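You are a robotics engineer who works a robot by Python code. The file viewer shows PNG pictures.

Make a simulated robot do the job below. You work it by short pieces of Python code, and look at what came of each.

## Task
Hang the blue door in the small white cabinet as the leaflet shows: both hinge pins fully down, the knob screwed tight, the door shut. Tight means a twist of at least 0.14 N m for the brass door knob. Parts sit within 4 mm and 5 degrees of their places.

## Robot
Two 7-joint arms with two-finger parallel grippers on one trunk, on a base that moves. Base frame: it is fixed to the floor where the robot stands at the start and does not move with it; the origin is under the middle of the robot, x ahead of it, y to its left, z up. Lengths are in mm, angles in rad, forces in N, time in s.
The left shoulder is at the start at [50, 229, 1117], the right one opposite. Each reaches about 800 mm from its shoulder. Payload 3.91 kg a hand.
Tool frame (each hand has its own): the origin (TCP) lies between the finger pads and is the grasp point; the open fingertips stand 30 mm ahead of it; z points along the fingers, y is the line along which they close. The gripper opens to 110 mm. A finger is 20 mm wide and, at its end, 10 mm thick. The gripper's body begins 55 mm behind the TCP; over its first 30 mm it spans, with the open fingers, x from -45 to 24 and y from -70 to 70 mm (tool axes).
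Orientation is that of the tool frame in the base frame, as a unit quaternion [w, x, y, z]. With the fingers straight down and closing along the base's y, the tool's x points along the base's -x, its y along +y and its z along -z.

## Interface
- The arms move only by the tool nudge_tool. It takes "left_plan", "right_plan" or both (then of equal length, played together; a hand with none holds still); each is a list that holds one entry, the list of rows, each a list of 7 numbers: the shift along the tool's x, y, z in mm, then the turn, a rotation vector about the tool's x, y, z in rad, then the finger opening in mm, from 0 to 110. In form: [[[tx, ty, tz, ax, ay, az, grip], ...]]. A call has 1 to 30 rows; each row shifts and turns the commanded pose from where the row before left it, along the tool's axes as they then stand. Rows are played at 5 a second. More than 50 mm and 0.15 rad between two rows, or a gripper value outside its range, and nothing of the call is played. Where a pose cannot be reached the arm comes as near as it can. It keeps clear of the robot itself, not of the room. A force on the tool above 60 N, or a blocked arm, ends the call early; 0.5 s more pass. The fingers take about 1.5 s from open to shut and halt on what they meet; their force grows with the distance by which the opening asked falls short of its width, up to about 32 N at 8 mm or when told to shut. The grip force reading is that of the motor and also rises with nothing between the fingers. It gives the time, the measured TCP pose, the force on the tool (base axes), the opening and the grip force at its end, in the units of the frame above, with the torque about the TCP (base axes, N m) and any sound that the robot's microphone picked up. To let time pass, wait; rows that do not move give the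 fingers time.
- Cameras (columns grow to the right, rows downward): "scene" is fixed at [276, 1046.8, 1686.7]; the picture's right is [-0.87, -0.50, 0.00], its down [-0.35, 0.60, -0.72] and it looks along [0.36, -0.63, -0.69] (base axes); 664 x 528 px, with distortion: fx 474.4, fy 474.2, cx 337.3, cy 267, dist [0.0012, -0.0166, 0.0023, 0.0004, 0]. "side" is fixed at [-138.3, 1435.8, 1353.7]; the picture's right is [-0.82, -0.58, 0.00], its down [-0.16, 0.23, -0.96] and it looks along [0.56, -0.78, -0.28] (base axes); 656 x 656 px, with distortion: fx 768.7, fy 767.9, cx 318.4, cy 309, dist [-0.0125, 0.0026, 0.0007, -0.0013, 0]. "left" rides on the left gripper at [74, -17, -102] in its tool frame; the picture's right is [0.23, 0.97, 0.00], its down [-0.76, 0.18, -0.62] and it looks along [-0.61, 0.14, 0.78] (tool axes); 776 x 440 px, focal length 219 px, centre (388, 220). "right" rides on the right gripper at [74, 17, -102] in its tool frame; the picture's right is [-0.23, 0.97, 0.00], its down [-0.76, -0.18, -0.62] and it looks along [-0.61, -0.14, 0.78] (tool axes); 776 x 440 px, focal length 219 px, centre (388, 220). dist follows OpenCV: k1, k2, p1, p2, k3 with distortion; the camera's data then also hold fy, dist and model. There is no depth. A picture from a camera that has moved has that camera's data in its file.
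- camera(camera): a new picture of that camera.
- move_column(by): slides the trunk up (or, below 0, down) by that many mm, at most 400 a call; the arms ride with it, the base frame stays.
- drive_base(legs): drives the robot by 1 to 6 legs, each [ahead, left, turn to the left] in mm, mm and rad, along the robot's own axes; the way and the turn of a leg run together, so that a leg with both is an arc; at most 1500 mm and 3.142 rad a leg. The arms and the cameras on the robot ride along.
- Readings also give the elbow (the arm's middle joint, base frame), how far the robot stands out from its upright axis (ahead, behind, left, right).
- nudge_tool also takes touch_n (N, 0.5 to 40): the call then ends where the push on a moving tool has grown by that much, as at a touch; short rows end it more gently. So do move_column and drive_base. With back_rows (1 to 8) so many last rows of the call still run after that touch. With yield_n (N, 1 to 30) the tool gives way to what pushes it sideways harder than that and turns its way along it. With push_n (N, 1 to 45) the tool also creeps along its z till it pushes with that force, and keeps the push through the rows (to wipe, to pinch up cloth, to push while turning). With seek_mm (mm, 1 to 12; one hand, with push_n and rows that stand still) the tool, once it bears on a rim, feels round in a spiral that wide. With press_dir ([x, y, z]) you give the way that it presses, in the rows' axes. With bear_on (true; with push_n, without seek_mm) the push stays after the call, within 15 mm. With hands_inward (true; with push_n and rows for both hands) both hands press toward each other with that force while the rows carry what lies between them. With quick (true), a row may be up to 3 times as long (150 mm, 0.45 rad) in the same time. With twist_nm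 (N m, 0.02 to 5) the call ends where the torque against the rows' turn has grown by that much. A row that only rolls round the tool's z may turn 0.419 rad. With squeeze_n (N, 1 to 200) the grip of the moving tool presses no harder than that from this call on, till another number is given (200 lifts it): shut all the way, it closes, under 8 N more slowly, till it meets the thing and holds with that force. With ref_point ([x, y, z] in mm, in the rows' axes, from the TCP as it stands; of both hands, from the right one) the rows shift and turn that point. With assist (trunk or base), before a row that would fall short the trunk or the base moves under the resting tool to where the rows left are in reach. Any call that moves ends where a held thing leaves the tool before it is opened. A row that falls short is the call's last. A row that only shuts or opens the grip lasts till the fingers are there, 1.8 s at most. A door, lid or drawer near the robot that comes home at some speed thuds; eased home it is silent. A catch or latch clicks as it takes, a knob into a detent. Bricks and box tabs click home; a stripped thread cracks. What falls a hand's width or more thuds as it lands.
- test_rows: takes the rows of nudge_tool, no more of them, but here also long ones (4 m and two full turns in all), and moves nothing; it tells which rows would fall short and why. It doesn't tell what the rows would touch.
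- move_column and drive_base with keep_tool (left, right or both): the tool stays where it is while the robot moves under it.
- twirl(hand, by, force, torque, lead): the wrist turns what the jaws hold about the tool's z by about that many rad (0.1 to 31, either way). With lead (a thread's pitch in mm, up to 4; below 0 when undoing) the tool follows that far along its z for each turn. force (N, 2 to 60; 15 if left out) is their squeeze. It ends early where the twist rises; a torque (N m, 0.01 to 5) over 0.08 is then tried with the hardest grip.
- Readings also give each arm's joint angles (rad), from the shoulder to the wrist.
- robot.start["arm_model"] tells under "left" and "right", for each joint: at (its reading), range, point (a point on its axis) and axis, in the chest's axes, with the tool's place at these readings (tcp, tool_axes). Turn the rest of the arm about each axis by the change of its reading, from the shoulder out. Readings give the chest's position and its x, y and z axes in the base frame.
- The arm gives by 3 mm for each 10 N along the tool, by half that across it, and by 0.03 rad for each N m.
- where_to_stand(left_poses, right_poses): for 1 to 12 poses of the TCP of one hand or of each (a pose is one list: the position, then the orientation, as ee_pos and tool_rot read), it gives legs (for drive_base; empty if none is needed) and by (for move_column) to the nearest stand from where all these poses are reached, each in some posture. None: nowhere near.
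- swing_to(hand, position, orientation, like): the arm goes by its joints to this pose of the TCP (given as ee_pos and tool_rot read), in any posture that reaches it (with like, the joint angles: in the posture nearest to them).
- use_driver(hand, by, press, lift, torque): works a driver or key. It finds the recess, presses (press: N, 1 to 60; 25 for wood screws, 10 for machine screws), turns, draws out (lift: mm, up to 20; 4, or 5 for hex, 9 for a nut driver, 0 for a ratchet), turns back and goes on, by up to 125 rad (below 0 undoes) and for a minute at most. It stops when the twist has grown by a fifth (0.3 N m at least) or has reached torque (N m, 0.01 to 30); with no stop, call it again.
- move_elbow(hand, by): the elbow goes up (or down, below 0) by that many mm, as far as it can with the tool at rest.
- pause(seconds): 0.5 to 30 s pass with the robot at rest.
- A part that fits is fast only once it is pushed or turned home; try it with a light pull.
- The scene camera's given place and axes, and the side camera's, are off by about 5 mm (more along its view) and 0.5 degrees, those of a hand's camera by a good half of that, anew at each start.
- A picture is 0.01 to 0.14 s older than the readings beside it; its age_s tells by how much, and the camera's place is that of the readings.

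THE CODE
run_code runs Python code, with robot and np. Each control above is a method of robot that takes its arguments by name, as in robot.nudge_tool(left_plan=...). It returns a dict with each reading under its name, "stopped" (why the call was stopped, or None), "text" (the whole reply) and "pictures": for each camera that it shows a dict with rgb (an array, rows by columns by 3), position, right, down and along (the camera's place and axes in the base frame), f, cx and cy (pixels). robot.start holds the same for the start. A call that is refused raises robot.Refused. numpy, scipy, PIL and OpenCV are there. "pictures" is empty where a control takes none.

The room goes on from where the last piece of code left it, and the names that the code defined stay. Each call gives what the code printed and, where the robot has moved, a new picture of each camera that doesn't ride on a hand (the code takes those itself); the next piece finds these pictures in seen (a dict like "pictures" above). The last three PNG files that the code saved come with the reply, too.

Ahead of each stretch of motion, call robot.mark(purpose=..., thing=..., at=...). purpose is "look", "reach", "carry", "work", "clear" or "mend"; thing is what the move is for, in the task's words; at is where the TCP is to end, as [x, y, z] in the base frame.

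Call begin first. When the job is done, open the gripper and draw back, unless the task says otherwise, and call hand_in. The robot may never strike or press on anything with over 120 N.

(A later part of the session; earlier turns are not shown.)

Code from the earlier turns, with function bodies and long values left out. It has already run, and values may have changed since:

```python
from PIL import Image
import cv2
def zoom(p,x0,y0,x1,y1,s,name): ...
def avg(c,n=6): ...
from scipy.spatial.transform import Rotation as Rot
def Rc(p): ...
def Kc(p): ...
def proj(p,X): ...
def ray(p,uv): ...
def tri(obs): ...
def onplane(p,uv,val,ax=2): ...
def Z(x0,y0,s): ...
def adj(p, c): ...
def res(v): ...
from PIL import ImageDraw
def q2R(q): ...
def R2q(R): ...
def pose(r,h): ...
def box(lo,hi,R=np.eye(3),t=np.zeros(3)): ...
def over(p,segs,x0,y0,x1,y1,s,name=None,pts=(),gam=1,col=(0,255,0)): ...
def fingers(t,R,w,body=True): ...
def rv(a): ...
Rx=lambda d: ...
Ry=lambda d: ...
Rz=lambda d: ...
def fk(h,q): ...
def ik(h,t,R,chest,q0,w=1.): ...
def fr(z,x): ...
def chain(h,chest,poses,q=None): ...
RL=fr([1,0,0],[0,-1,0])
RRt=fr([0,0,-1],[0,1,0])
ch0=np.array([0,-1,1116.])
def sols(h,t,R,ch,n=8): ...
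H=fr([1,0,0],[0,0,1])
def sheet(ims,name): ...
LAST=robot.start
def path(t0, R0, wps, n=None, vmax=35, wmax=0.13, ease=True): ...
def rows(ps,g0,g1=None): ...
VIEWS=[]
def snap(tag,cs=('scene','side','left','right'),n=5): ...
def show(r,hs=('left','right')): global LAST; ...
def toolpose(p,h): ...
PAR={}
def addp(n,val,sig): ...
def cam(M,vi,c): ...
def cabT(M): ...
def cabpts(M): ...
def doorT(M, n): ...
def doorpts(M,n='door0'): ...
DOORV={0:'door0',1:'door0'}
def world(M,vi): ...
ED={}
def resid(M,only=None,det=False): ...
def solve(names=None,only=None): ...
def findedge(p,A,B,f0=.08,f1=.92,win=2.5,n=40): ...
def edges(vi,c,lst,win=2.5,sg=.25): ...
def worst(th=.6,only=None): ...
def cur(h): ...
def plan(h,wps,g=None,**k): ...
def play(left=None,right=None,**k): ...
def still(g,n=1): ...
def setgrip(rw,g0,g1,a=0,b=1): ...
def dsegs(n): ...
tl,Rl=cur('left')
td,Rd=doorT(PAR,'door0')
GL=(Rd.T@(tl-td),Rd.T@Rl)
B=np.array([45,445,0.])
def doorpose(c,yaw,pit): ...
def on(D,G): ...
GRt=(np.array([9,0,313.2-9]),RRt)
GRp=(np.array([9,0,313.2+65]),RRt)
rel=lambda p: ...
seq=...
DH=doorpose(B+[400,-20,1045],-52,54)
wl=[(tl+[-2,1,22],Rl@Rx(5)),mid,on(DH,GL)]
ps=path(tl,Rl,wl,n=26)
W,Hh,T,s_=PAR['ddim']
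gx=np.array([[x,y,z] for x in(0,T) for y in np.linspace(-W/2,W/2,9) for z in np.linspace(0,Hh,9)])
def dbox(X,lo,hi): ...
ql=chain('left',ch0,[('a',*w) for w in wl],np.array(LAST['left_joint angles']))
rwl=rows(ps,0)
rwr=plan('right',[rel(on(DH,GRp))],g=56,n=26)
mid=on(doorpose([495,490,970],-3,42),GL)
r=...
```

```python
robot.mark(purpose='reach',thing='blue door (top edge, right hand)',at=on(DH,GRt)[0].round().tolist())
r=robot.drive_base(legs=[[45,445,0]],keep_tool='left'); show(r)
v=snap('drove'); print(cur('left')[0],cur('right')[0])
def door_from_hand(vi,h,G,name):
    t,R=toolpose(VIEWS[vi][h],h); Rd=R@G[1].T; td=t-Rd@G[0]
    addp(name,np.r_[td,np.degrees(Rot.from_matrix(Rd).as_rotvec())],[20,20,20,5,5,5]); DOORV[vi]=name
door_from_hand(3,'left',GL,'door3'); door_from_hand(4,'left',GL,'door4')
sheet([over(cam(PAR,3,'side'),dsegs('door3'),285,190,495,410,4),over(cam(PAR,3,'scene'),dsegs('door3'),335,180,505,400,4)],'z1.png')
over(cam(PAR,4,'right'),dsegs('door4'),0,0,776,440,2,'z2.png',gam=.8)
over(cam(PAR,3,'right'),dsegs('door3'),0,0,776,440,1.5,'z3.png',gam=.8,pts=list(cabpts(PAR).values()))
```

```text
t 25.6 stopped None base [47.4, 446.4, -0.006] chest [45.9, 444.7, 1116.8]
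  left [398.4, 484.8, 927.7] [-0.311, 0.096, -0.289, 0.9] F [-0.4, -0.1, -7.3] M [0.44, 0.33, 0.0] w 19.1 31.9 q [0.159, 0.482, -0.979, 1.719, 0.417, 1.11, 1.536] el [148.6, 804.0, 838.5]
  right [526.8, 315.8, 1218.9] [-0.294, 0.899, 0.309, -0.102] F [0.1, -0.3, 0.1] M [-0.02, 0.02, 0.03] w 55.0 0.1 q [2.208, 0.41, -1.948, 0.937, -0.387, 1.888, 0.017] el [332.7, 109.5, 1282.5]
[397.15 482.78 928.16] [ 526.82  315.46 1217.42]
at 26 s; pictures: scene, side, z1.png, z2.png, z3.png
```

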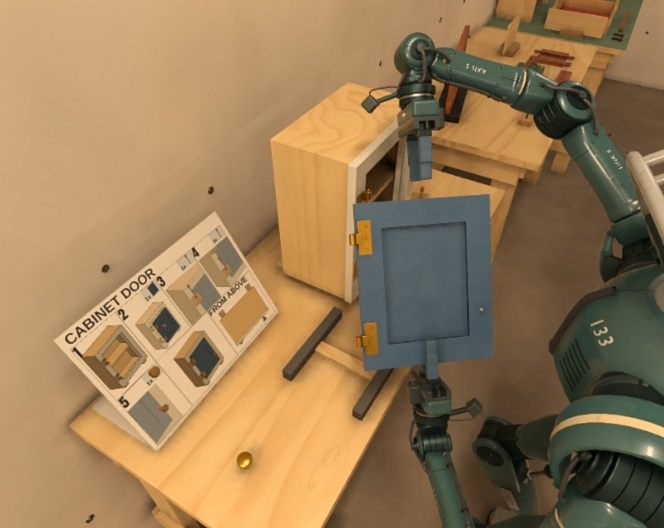

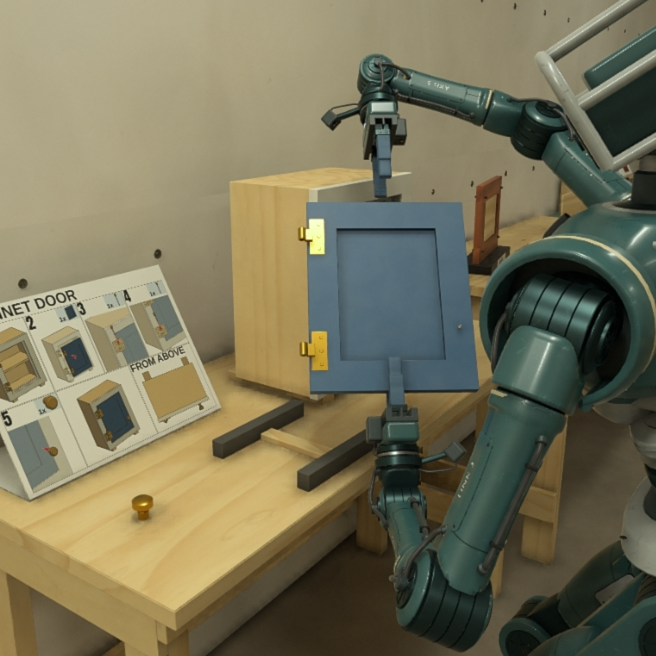

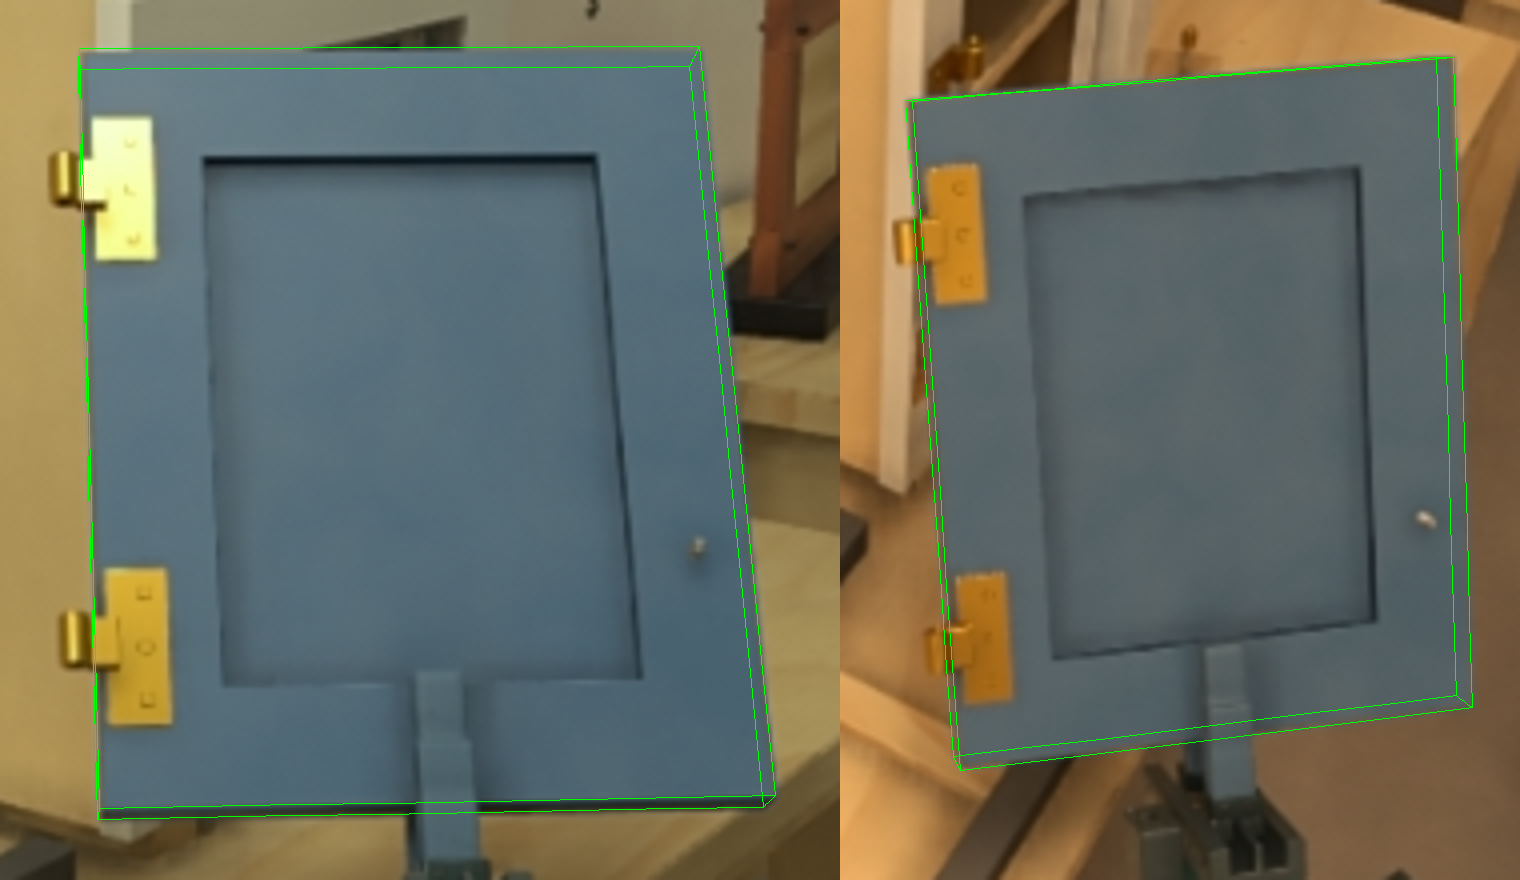

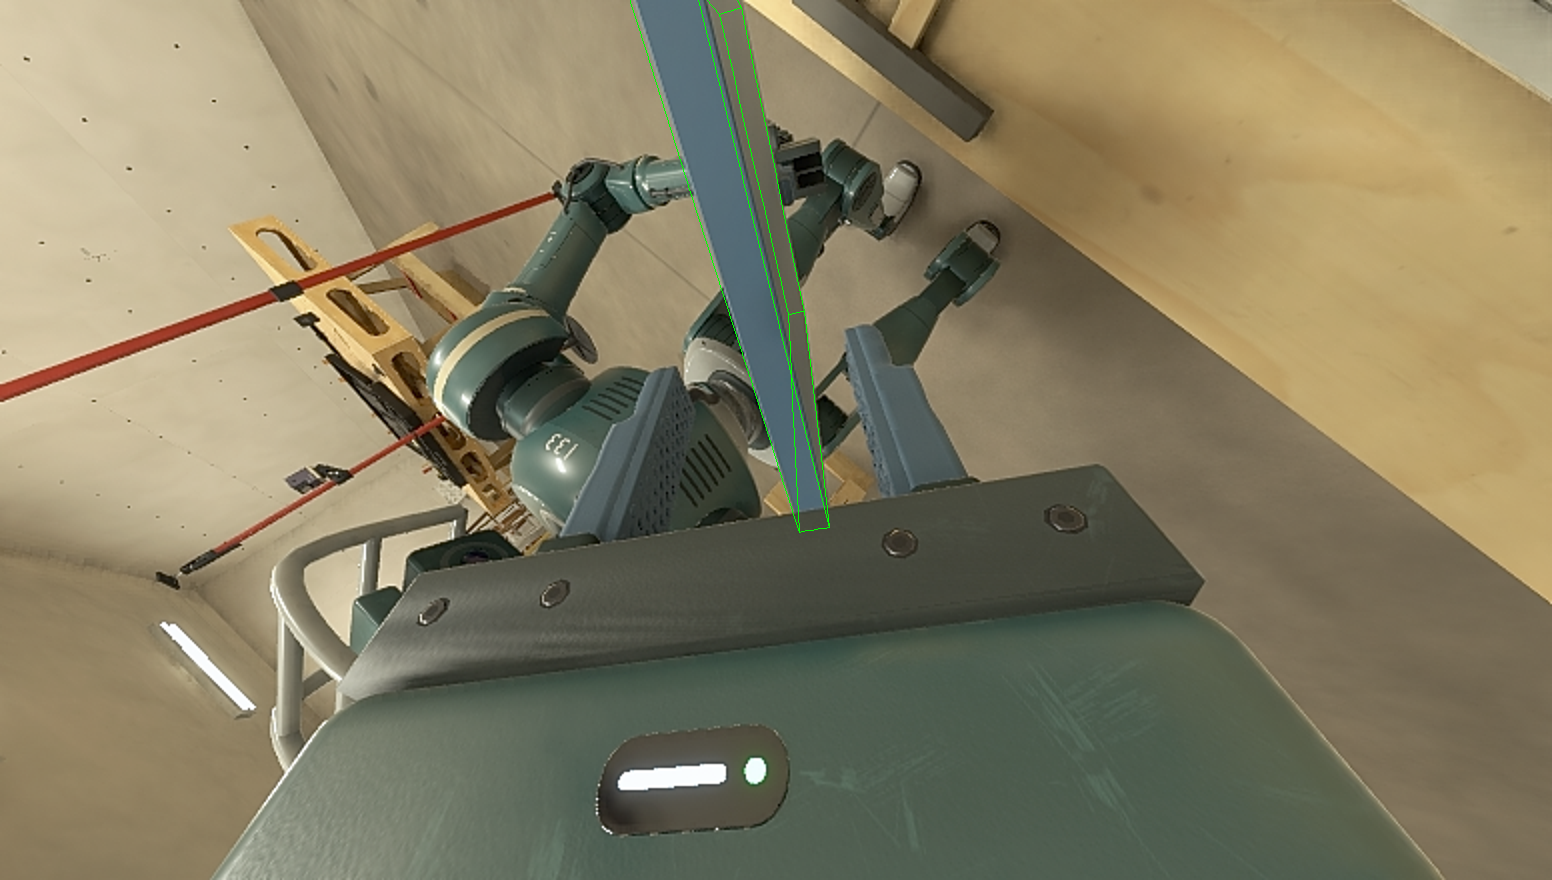

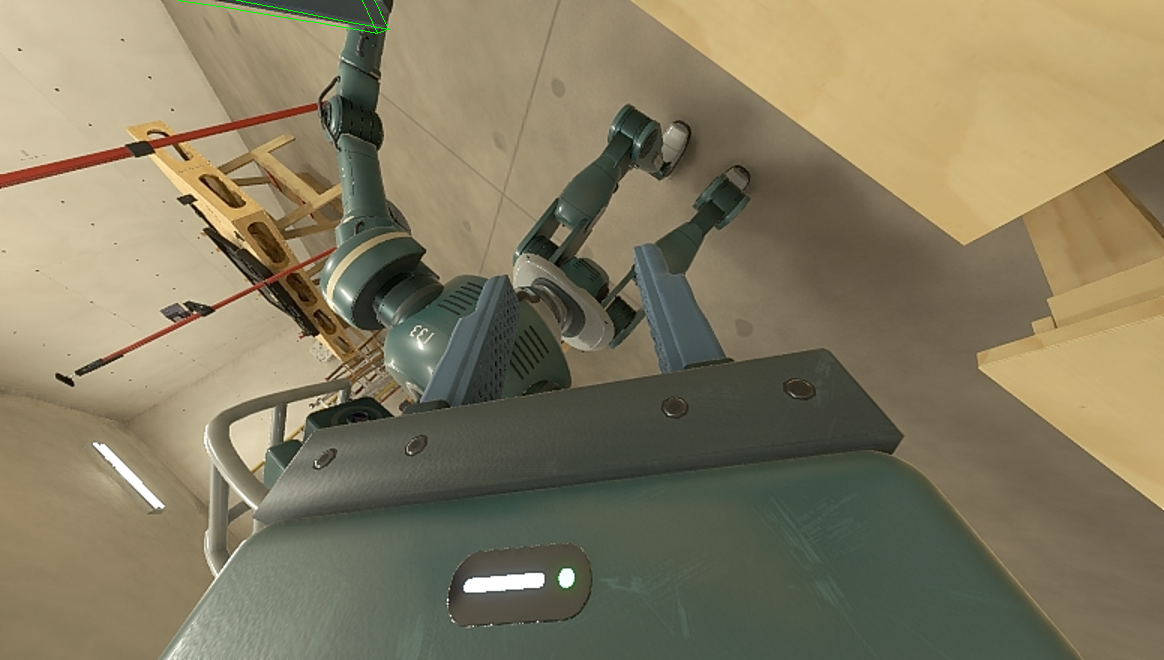

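```python
for vi in (3,4):
    edges(vi,'side','dTH dTK .05 .4,dTK dBK .05 .6,dTH dBH .3 .65,dBH dBK .05 .42,dBHlow dBKlow .6 .95,pTH pTK',win=1.6,sg=.3)
    edges(vi,'scene','dTH dTK,dTK dBK,dTHlow dBHlow .3 .65,dBH dBK .6 .95',win=2,sg=.3)
    ED.pop((vi,'side','pTH','pTK'),None)
edges(4,'right','dTH dTK .2 .85,dTHlow dTKlow .2 .45,dBHlow dBKlow .1 .9,dBKlow dTKlow .1 .9',win=3,sg=.4)
solve(); worst(.7)
def rect(p,T,y0,y1,z0,z1,x=0,s=8,gam=.8,grid=10):
    # rectified picture of the plane x of frame T; picture's right is -y, up is z
    ys=np.arange(y1,y0,-1/s); zs=np.arange(z1,z0,-1/s); Y,Zz=np.meshgrid(ys,zs)
    X=np.stack([np.full(Y.size,x),Y.ravel(),Zz.ravel()],1)@T[1].T+T[0]
    uv=proj(p,X).reshape(*Y.shape,2).astype(np.float32)
    a=cv2.remap(p['rgb'],uv[...,0],uv[...,1],cv2.INTER_CUBIC); im=Image.fromarray((255*(a/255.)**gam).astype(np.uint8)); d=ImageDraw.Draw(im)
    for y in np.arange(np.ceil(y0/grid)*grid,y1,grid):
        d.text(((y1-y)*s+2,2),'%d'%y,fill=(0,255,0))
        for z in np.arange(np.ceil(z0/grid)*grid,z1,grid):
            u,w=(y1-y)*s,(z1-z)*s; d.line([u-3,w,u+3,w],fill=(0,255,0)); d.line([u,w-3,u,w+3],fill=(0,255,0))
    for z in np.arange(np.ceil(z0/grid)*grid,z1,grid): d.text((2,(z1-z)*s-5),'%d'%z,fill=(0,255,0))
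    return im
T3=doorT(PAR,'door3'); Tc=cabT(PAR)
sheet([rect(cam(PAR,3,'side'),T3,110,150,20,105,-12,9),rect(cam(PAR,3,'scene'),T3,110,150,20,105,-12,9),rect(cam(PAR,3,'side'),T3,110,150,210,295,-12,9),rect(cam(PAR,3,'scene'),T3,110,150,210,295,-12,9)],'z1.png')
Tk=(Tc[0]+Tc[1]@[-12,136,0],Rz(-56))
sheet([rect(cam(PAR,0,'side'),Tk,-15,40,20,105,0,9,.6),rect(cam(PAR,0,'side'),Tk,-15,40,210,295,0,9,.6)],'z2.png')
```

```text
scene [-3.88  0.63  9.33 -0.19  0.28 -0.36] +- [1.93 1.7  2.11 0.08 0.09 0.07]
side [ 2.37  0.26  5.02 -0.   -0.02  0.05] +- [2.3  1.61 2.6  0.07 0.09 0.05]
left [ 2.18 -0.51 -0.45  0.15 -0.23 -0.25] +- [0.21 0.75 0.92 0.09 0.05 0.07]
right [ 3.18  0.93 -0.8  -0.08  0.41  0.19] +- [0.27 0.75 0.99 0.1  0.07 0.06]
fing [ 1.46 29.29  9.7 ] +- [0.51 1.22 0.14]
cab [647.75 155.5  820.43   0.2 ] +- [1.3  0.58 0.82 0.12]
cdim [258.37 318.3   44.67  39.4   40.44  18.77] +- [0.88 0.97 0.57 0.38 0.75 0.32]
door0 [419.46 482.61 808.84  -1.48] +- [0.96 0.65 0.26 0.1 ]
ddim [253.46 313.27  17.91  47.16] +- [0.53 0.69 0.2  0.26]
door3 [386.95 497.13 917.1   16.24  33.14 -50.2 ] +- [1.15 0.95 0.62 0.2  0.2  0.45]
door4 [387.55 496.77 917.4   16.49  32.81 -50.45] +- [0.92 0.79 0.46 0.13 0.11 0.19]
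rms 0.5275607111337588
(0, 'scene', 'dBH') [-0.    0.79]
(0, 'right', 'studtop') [0.88 0.57]
(0, 'side', 'cTR') [ 0.93 -0.05]
(0, 'scene', 'dkB') [ 0.77 -0.23]
(1, 'left', 'studtop') [1.24 0.16]
at 26 s; pictures: z1.png, z2.png
```

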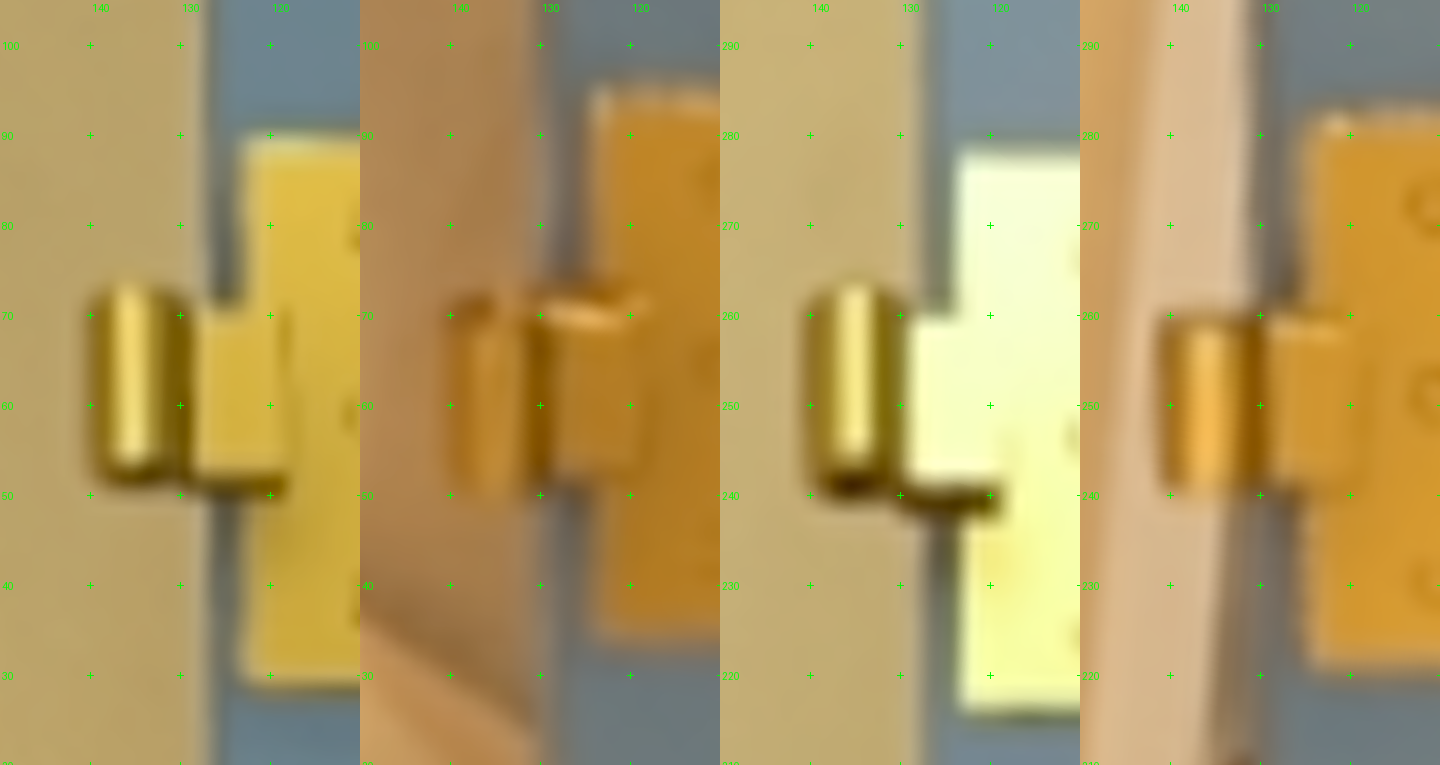

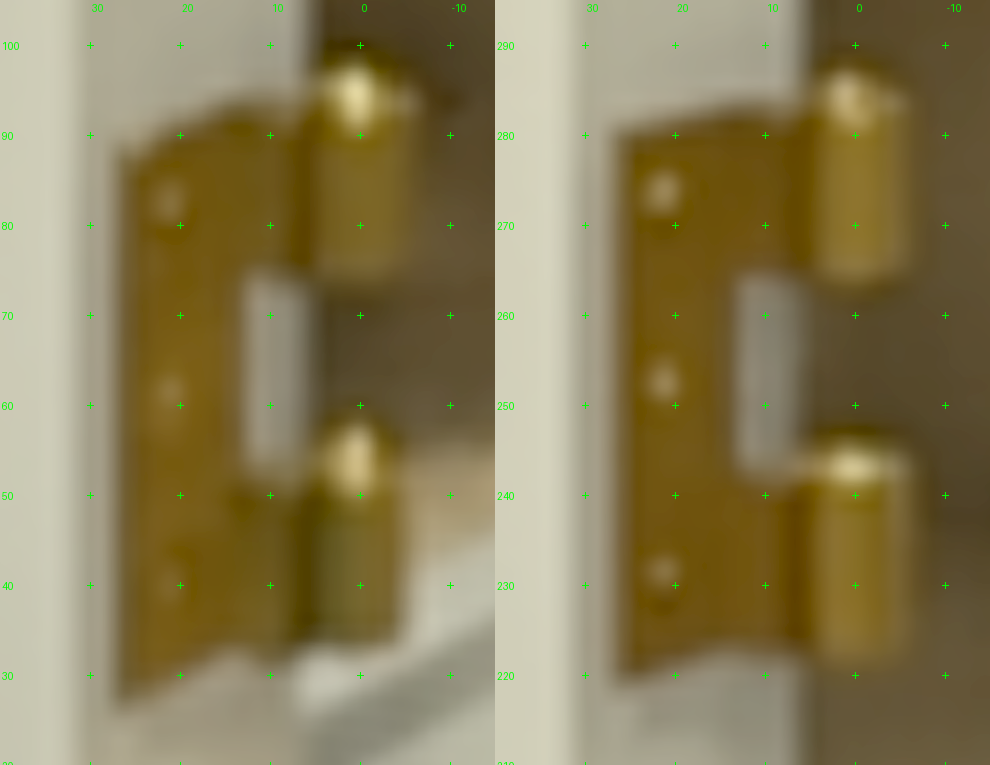

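```python
D4=doorT(PAR,'door4'); GRt=(np.array([9,0,313.3-6]),RRt)
tg=on(D4,GRt); print(tg[0])
robot.mark(purpose='reach',thing='blue door (top edge, right hand)',at=tg[0].round().tolist())
r=play(right=plan('right',[tg],g=36,n=8))
t,R=cur('right'); print(D4[1].T@(t-D4[0]),np.degrees(Rot.from_matrix(R@tg[1].T).as_rotvec()))
if np.linalg.norm(t-tg[0])<2 and np.linalg.norm(r['right_ft_force'])<4:
    r=play(right=still(0,3)); show(r,['left'])
v=snap('both')
```

```text
[ 499.99  348.89 1162.36]
t 27.5 stopped None base [47.4, 446.5, -0.006] chest [45.8, 444.9, 1116.8]
  right [500.0, 350.2, 1162.4] [-0.29, 0.9, 0.311, -0.096] F [0.3, -0.2, 0.0] M [0.03, -0.04, -0.05] w 35.6 0.1 q [2.19, 0.497, -1.946, 1.269, -0.422, 1.634, 0.091] el [330.7, 85.6, 1274.3]
  > right joints allow a turn about the tool's z of: [3.142, -3.491]
  cam-tcp right [ 500.51  349.74 1162.98]
[  8.36   0.93 307.6 ] [ 0.01 -0.05  0.05]
t 28.7 stopped None base [47.4, 446.5, -0.006] chest [45.8, 444.9, 1116.8]
  right [500.4, 350.1, 1162.2] [-0.29, 0.9, 0.311, -0.096] F [0.3, 0.4, 0.3] M [-0.02, -0.04, -0.01] w 18.8 31.8 q [2.19, 0.497, -1.946, 1.269, -0.422, 1.634, 0.091] el [330.7, 85.6, 1274.3]
  > right joints allow a turn about the tool's z of: [3.142, -3.491]
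  cam-tcp right [ 501.01  349.62 1162.68]
t 28.7 stopped None base [47.4, 446.5, -0.006] chest [45.8, 444.9, 1116.8]
  left [399.1, 483.7, 927.6] [-0.311, 0.096, -0.289, 0.9] F [0.6, 0.1, -6.8] M [0.43, 0.34, 0.0] w 19.1 31.5 q [0.161, 0.48, -0.979, 1.716, 0.417, 1.114, 1.536] el [148.6, 804.0, 838.5]
  > right joints allow a turn about the tool's z of: [3.142, -3.491]
at 29 s; pictures: scene, side
```

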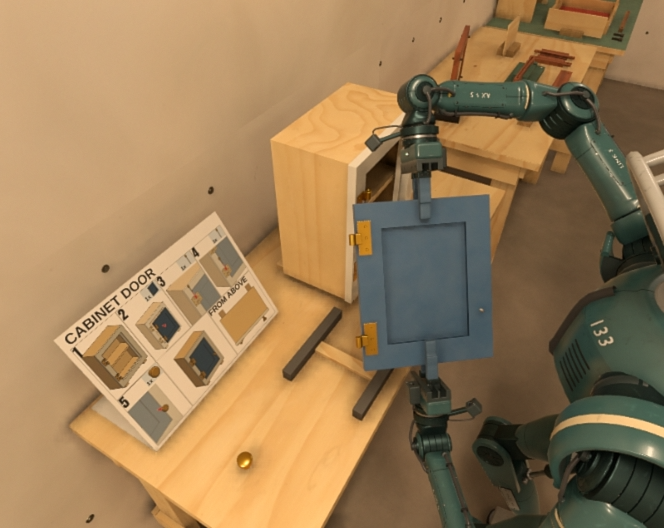

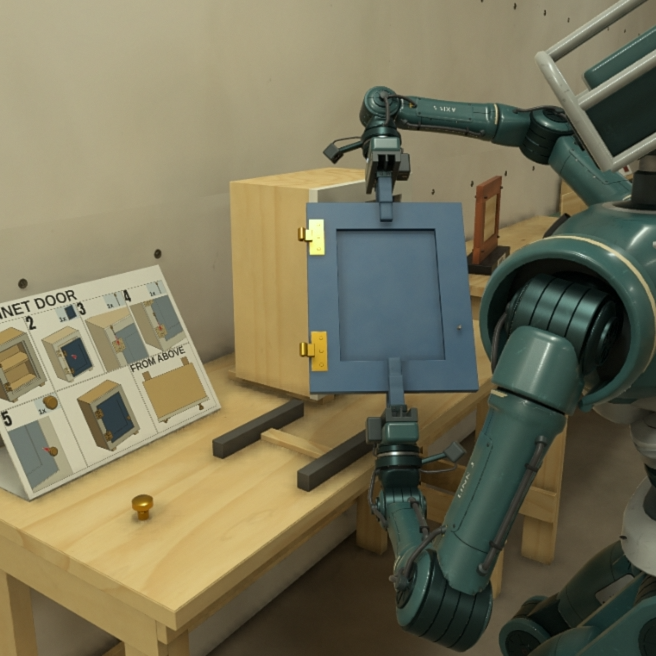

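```python
tr,Rr=cur('right'); tl,Rl=cur('left')
GRm=(D4[1].T@(tr-D4[0]),D4[1].T@Rr); print(GRm)
def doorat(dx,dy,dz,tilt,roll=0):
    t,R=cabT(PAR); return t+R@np.array([dx,dy,dz],float),R@Rx(roll)@Ry(-tilt)
Dpre=doorat(-36,0,3,6.5); u=D4[1][:,2]
psr=path(tr,Rr,[(tr+32*u,Rr),on(doorpose([520,270,1050],-28,78),GRm),on(Dpre,GRm)],n=24); psr+=[psr[-1]]*4
RW=Rz(-30)@RL
psl=path(tl,Rl,[(tl-38*u,Rl)],n=6); psl+=path(*psl[-1],[((575,347,880),RW)],n=22)[1:]
hp=np.array([[x,y,z] for x in(-10,10) for y in(-33,-22,22,33) for z in(30,0,-40)]+[[x,y,-55] for x in(-45,24) for y in(-52,52)]+[[100,-17,-100]])
cl=[]
for (t,R),(t2,R2) in zip(psr,psl):
    Rd=R@GRm[1].T; td=t-Rd@GRm[0]
    cl.append((round(dbox(((hp@R2.T+t2)-td)@Rd,(0,-127,0),(18,141,313))),round(dbox(gx@Rd.T+td,(647,-20,756),(860,330,1180)))))
print(cl)
rwl=setgrip(rows(psl,44),44,0,.5,.9); rwr=rows(psr,0); print(np.abs(rwl).max(0),np.abs(rwr).max(0))
print(robot.test_rows(left_plan=[rwl+rows([psl[-1],(np.array([600,230,985.]),Rz(-35)@RL),(np.array([630,230,985.]),Rz(-35)@RL)],0)],right_plan=[rwr+rows([psr[-1],on(doorat(0,0,3,6.5),GRm),on(doorat(-8,0,70,6.5),GRm)],0)])['text'])
```

```text
(array([  8.85,   1.25, 307.58]), array([[-0.,  1.,  0.],
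       [ 1.,  0., -0.],
       [-0.,  0., -1.]]))
[(12, 95), (12, 94), (13, 90), (12, 85), (16, 78), (24, 72), (34, 67), (44, 62), (57, 57), (67, 53), (75, 49), (80, 46), (84, 44), (86, 41), (85, 38), (83, 36), (81, 34), (80, 35), (81, 38), (81, 36), (79, 29), (75, 24), (69, 21), (60, 18), (50, 17), (41, 17), (33, 17), (29, 17), (27, 17)]
[ 2.59 10.69 13.34  0.05  0.02  0.01 44.  ] [10.56  8.83 11.3   0.05  0.02  0.06  0.  ]
every row is in reach
at 29 s; pictures: scene, side
```

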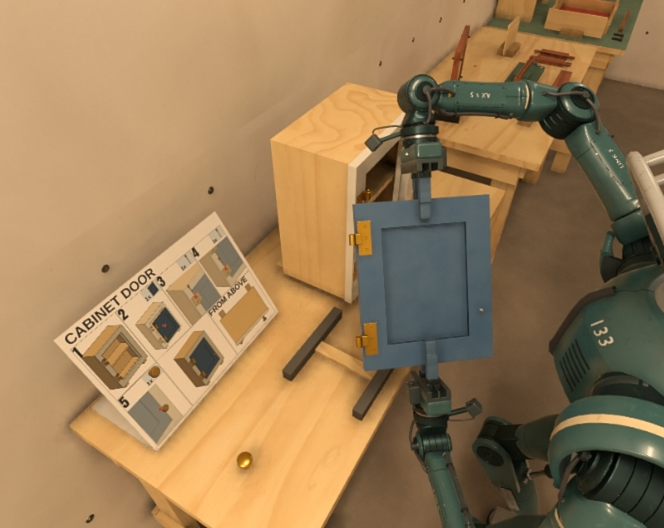

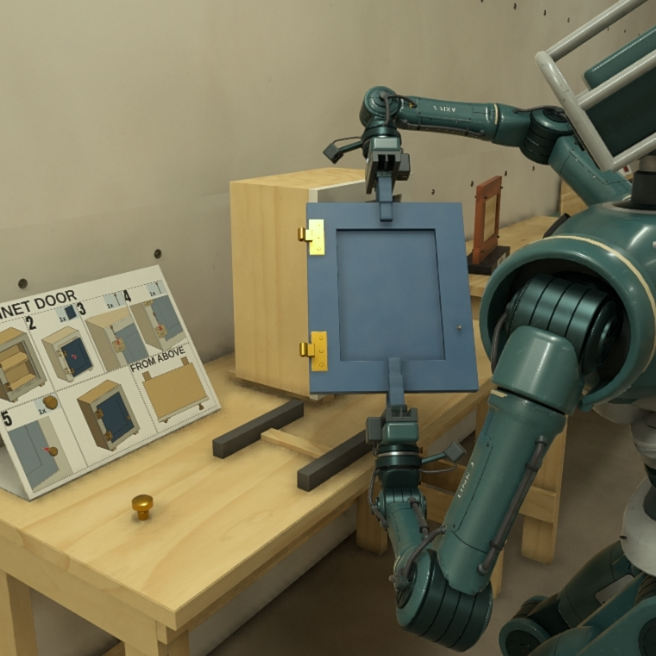

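```python
robot.mark(purpose='carry',thing='blue door',at=on(Dpre,GRm)[0].round().tolist())
r=play(left=still(44,1)); show(r,['right'])
if r['right_gripper_width']<20.5 and r['right_ft_force'][2]<-4:
    r=play(left=rwl,right=rwr)
v=snap('preplace'); vi=len(VIEWS)-1; print(vi)
door_from_hand(vi,'right',GRm,'door6')
def csegs():
    c=cabpts(PAR); return [(c[a],c[b]) for a,b in [('oTL','oTR'),('oTR','oBR'),('oBR','oBL'),('oBL','oTL'),('cTL','cTR'),('cTR','cBR'),('cBR','cBL'),('cBL','cTL'),('cTLb','cBLb')]]
over(cam(PAR,vi,'left'),dsegs('door6')+csegs(),0,0,600,330,2.6,gam=.8).rotate(-90,expand=True).save('z1.png')
over(cam(PAR,vi,'right'),dsegs('door6')+csegs(),250,0,650,300,3,'z2.png',gam=.8)
```

```text
t 30.3 stopped None base [47.4, 446.5, -0.006] chest [45.8, 444.9, 1116.8]
  left [399.8, 483.5, 926.5] [-0.311, 0.096, -0.289, 0.9] F [0.3, -0.1, -0.3] M [0.01, 0.02, 0.0] w 43.6 0.1 q [0.159, 0.48, -0.979, 1.714, 0.415, 1.114, 1.536] el [148.6, 804.0, 838.5]
  > left joints allow a turn about the tool's z of: [2.618, -1.745]
  cam-tcp left [398.35 482.6  927.48]
t 30.3 stopped None base [47.4, 446.5, -0.006] chest [45.8, 444.9, 1116.8]
  right [500.9, 350.4, 1160.7] [-0.282, 0.903, 0.31, -0.094] F [0.1, 0.8, -1.5] M [-0.47, -0.3, -0.01] w 18.8 31.6 q [2.196, 0.496, -1.95, 1.278, -0.435, 1.628, 0.094] el [326.1, 84.1, 1275.3]
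  > left joints allow a turn about the tool's z of: [2.618, -1.745]
6
at 30 s; pictures: scene, side, z1.png, z2.png
```

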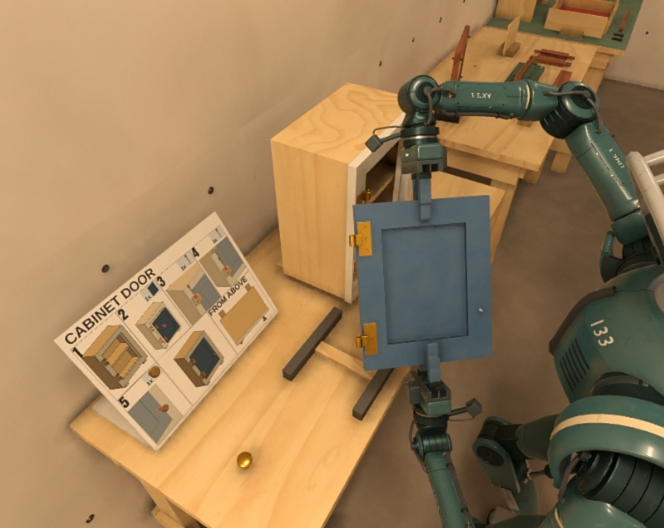

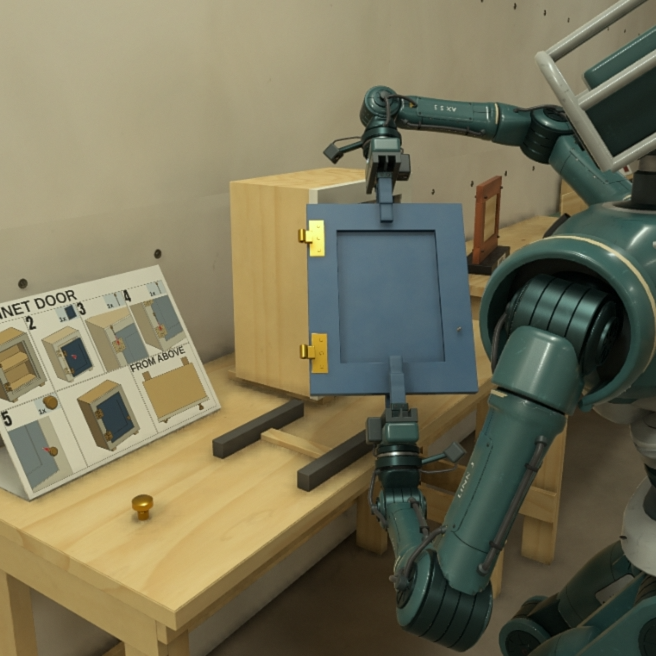

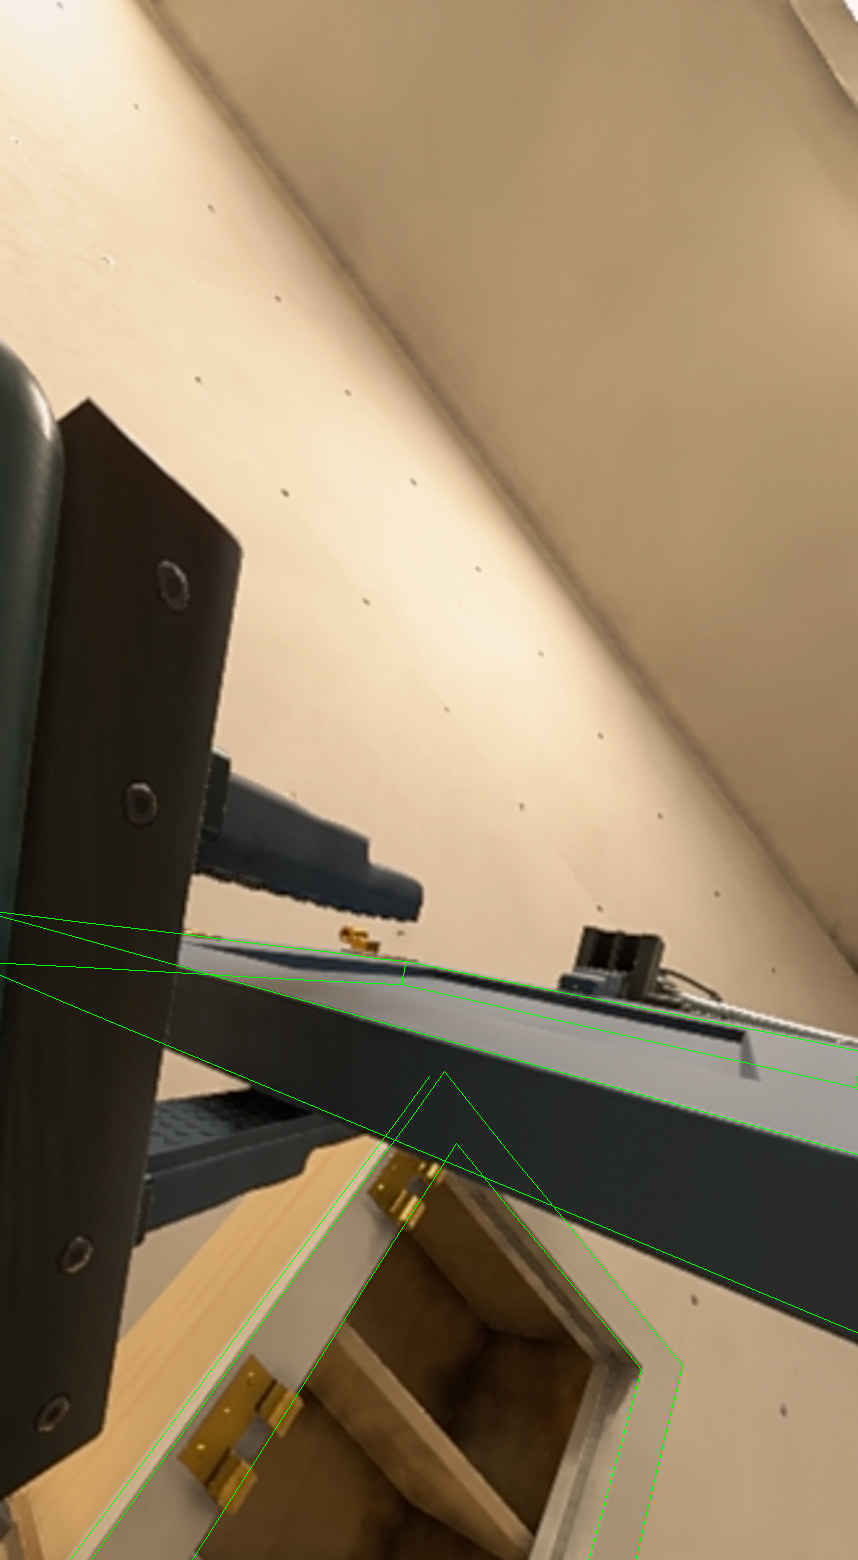

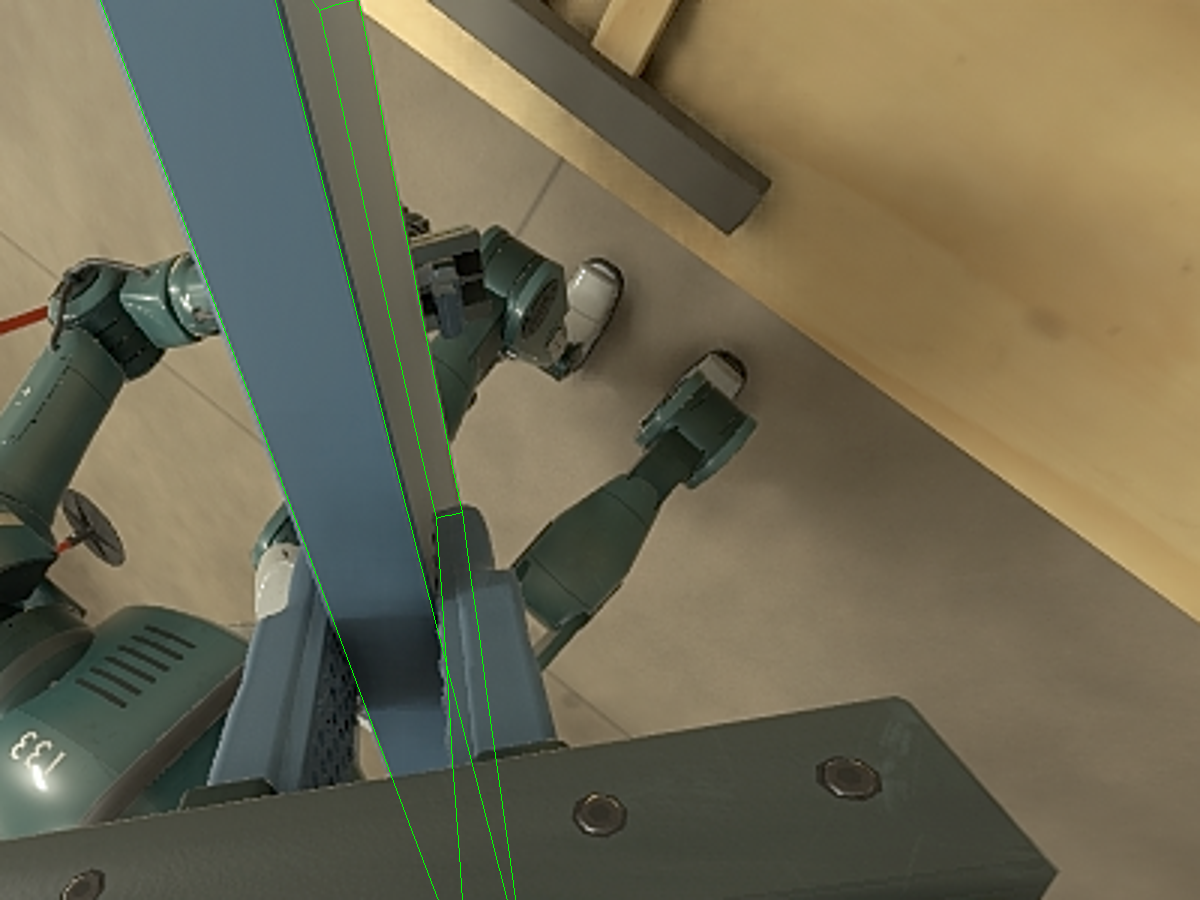

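```python
r=play(left=rwl,right=rwr)
v=snap('preplace'); vi=len(VIEWS)-1; print(vi)
door_from_hand(vi,'right',GRm,'door7')
over(cam(PAR,vi,'left'),dsegs('door7')+csegs(),0,0,600,330,2.6,gam=.8).rotate(-90,expand=True).save('z1.png')
over(cam(PAR,vi,'right'),dsegs('door7')+csegs(),250,0,650,300,3,'z2.png',gam=.8)
```

```text
t 37.4 stopped None base [47.4, 446.5, -0.006] chest [45.9, 444.7, 1116.9]
  left [574.1, 349.0, 878.3] [0.352, -0.354, 0.613, -0.612] F [-0.1, 0.2, -1.5] M [0.01, -0.02, -0.01] w 0.2 24.8 q [0.456, 0.105, -0.981, 1.585, 2.346, 0.508, -0.38] el [241.9, 691.3, 844.4]
  right [584.0, 157.3, 1129.5] [0.039, 0.705, 0.707, 0.042] F [-0.4, -0.2, -6.4] M [0.0, 0.11, 0.03] w 18.8 31.7 q [2.241, 0.698, -2.025, 1.283, -1.148, 1.62, -1.077] el [296.5, 30.7, 1263.8]
  > left joints allow a turn about the tool's z of: [4.014, -0.873]
  > right joints allow a turn about the tool's z of: [4.189, -1.92]
  cam-tcp left [572.16 346.81 878.96]
  cam-tcp right [ 585.44  157.72 1130.94]
7
at 37 s; pictures: scene, side, z1.png, z2.png
```

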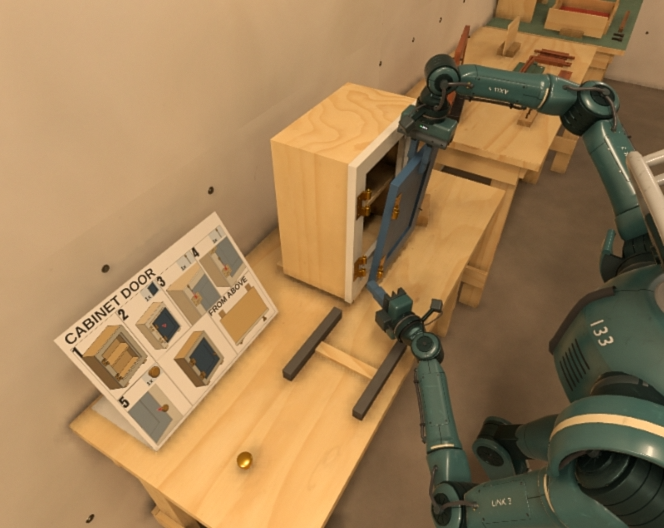

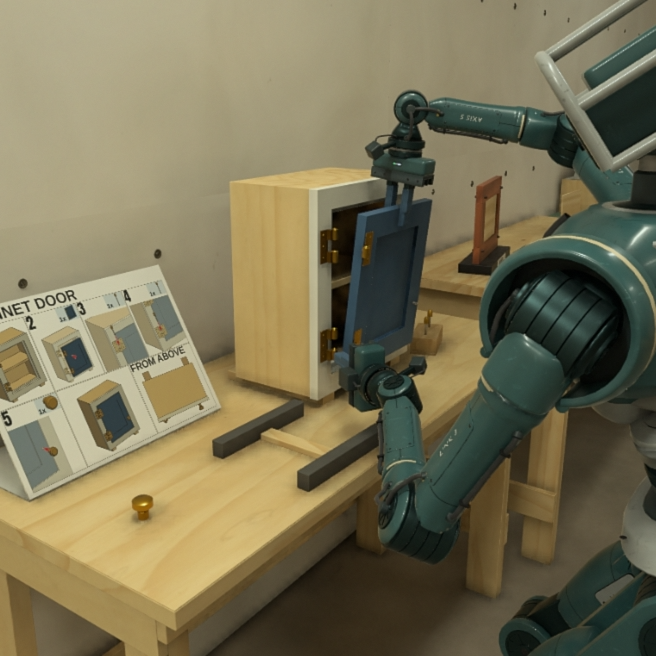

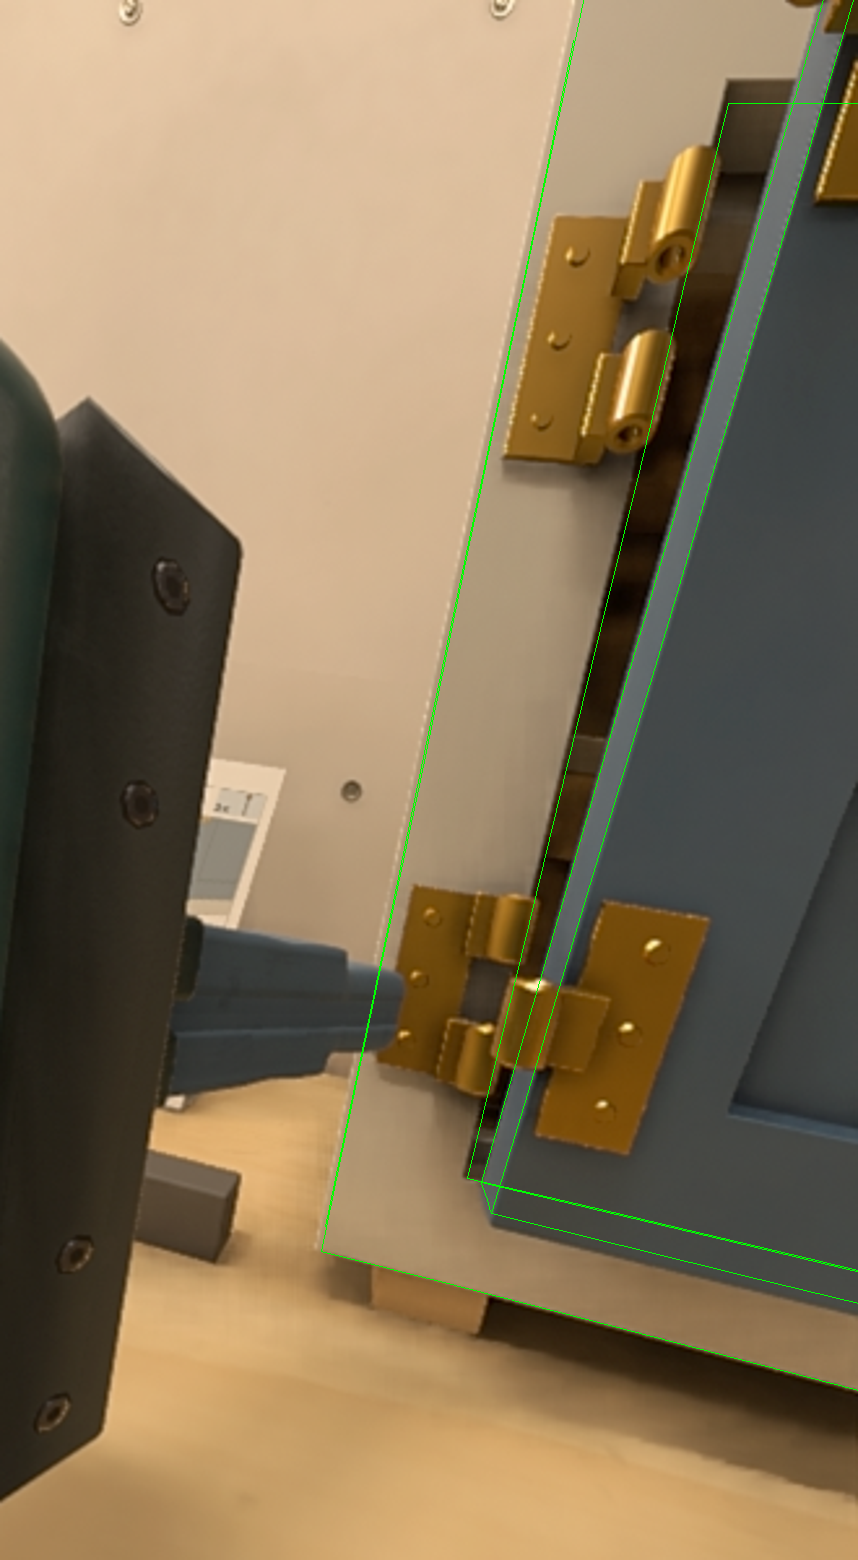

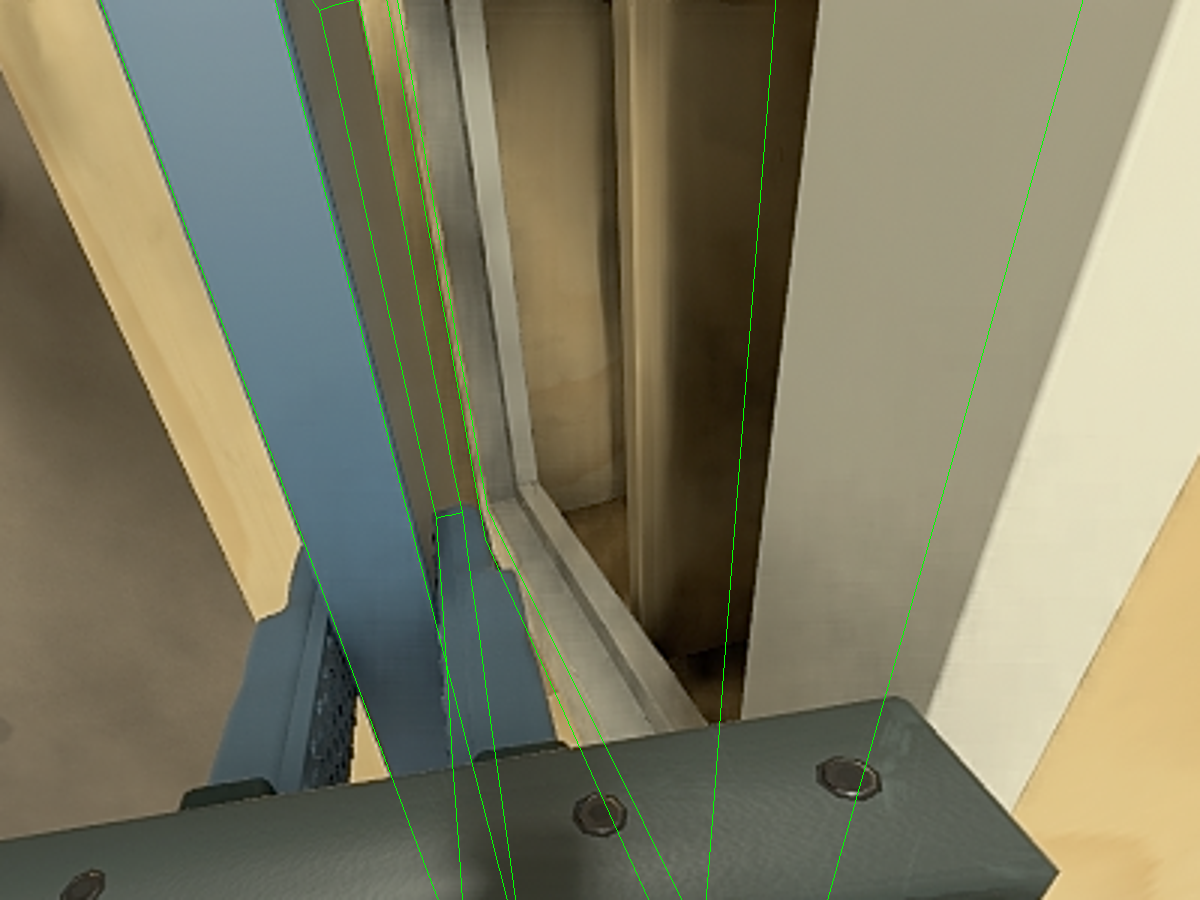

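```python
p=VIEWS[7]['left']
over(p,[],325,45,505,225,7,'z1.png',gam=.7)
over(p,[],0,0,190,150,7,'z2.png',gam=.7)
over(VIEWS[6]['left'],[],420,50,776,290,4,'z3.png',gam=.7)
```

```text
at 37 s; pictures: z1.png, z2.png, z3.png
```

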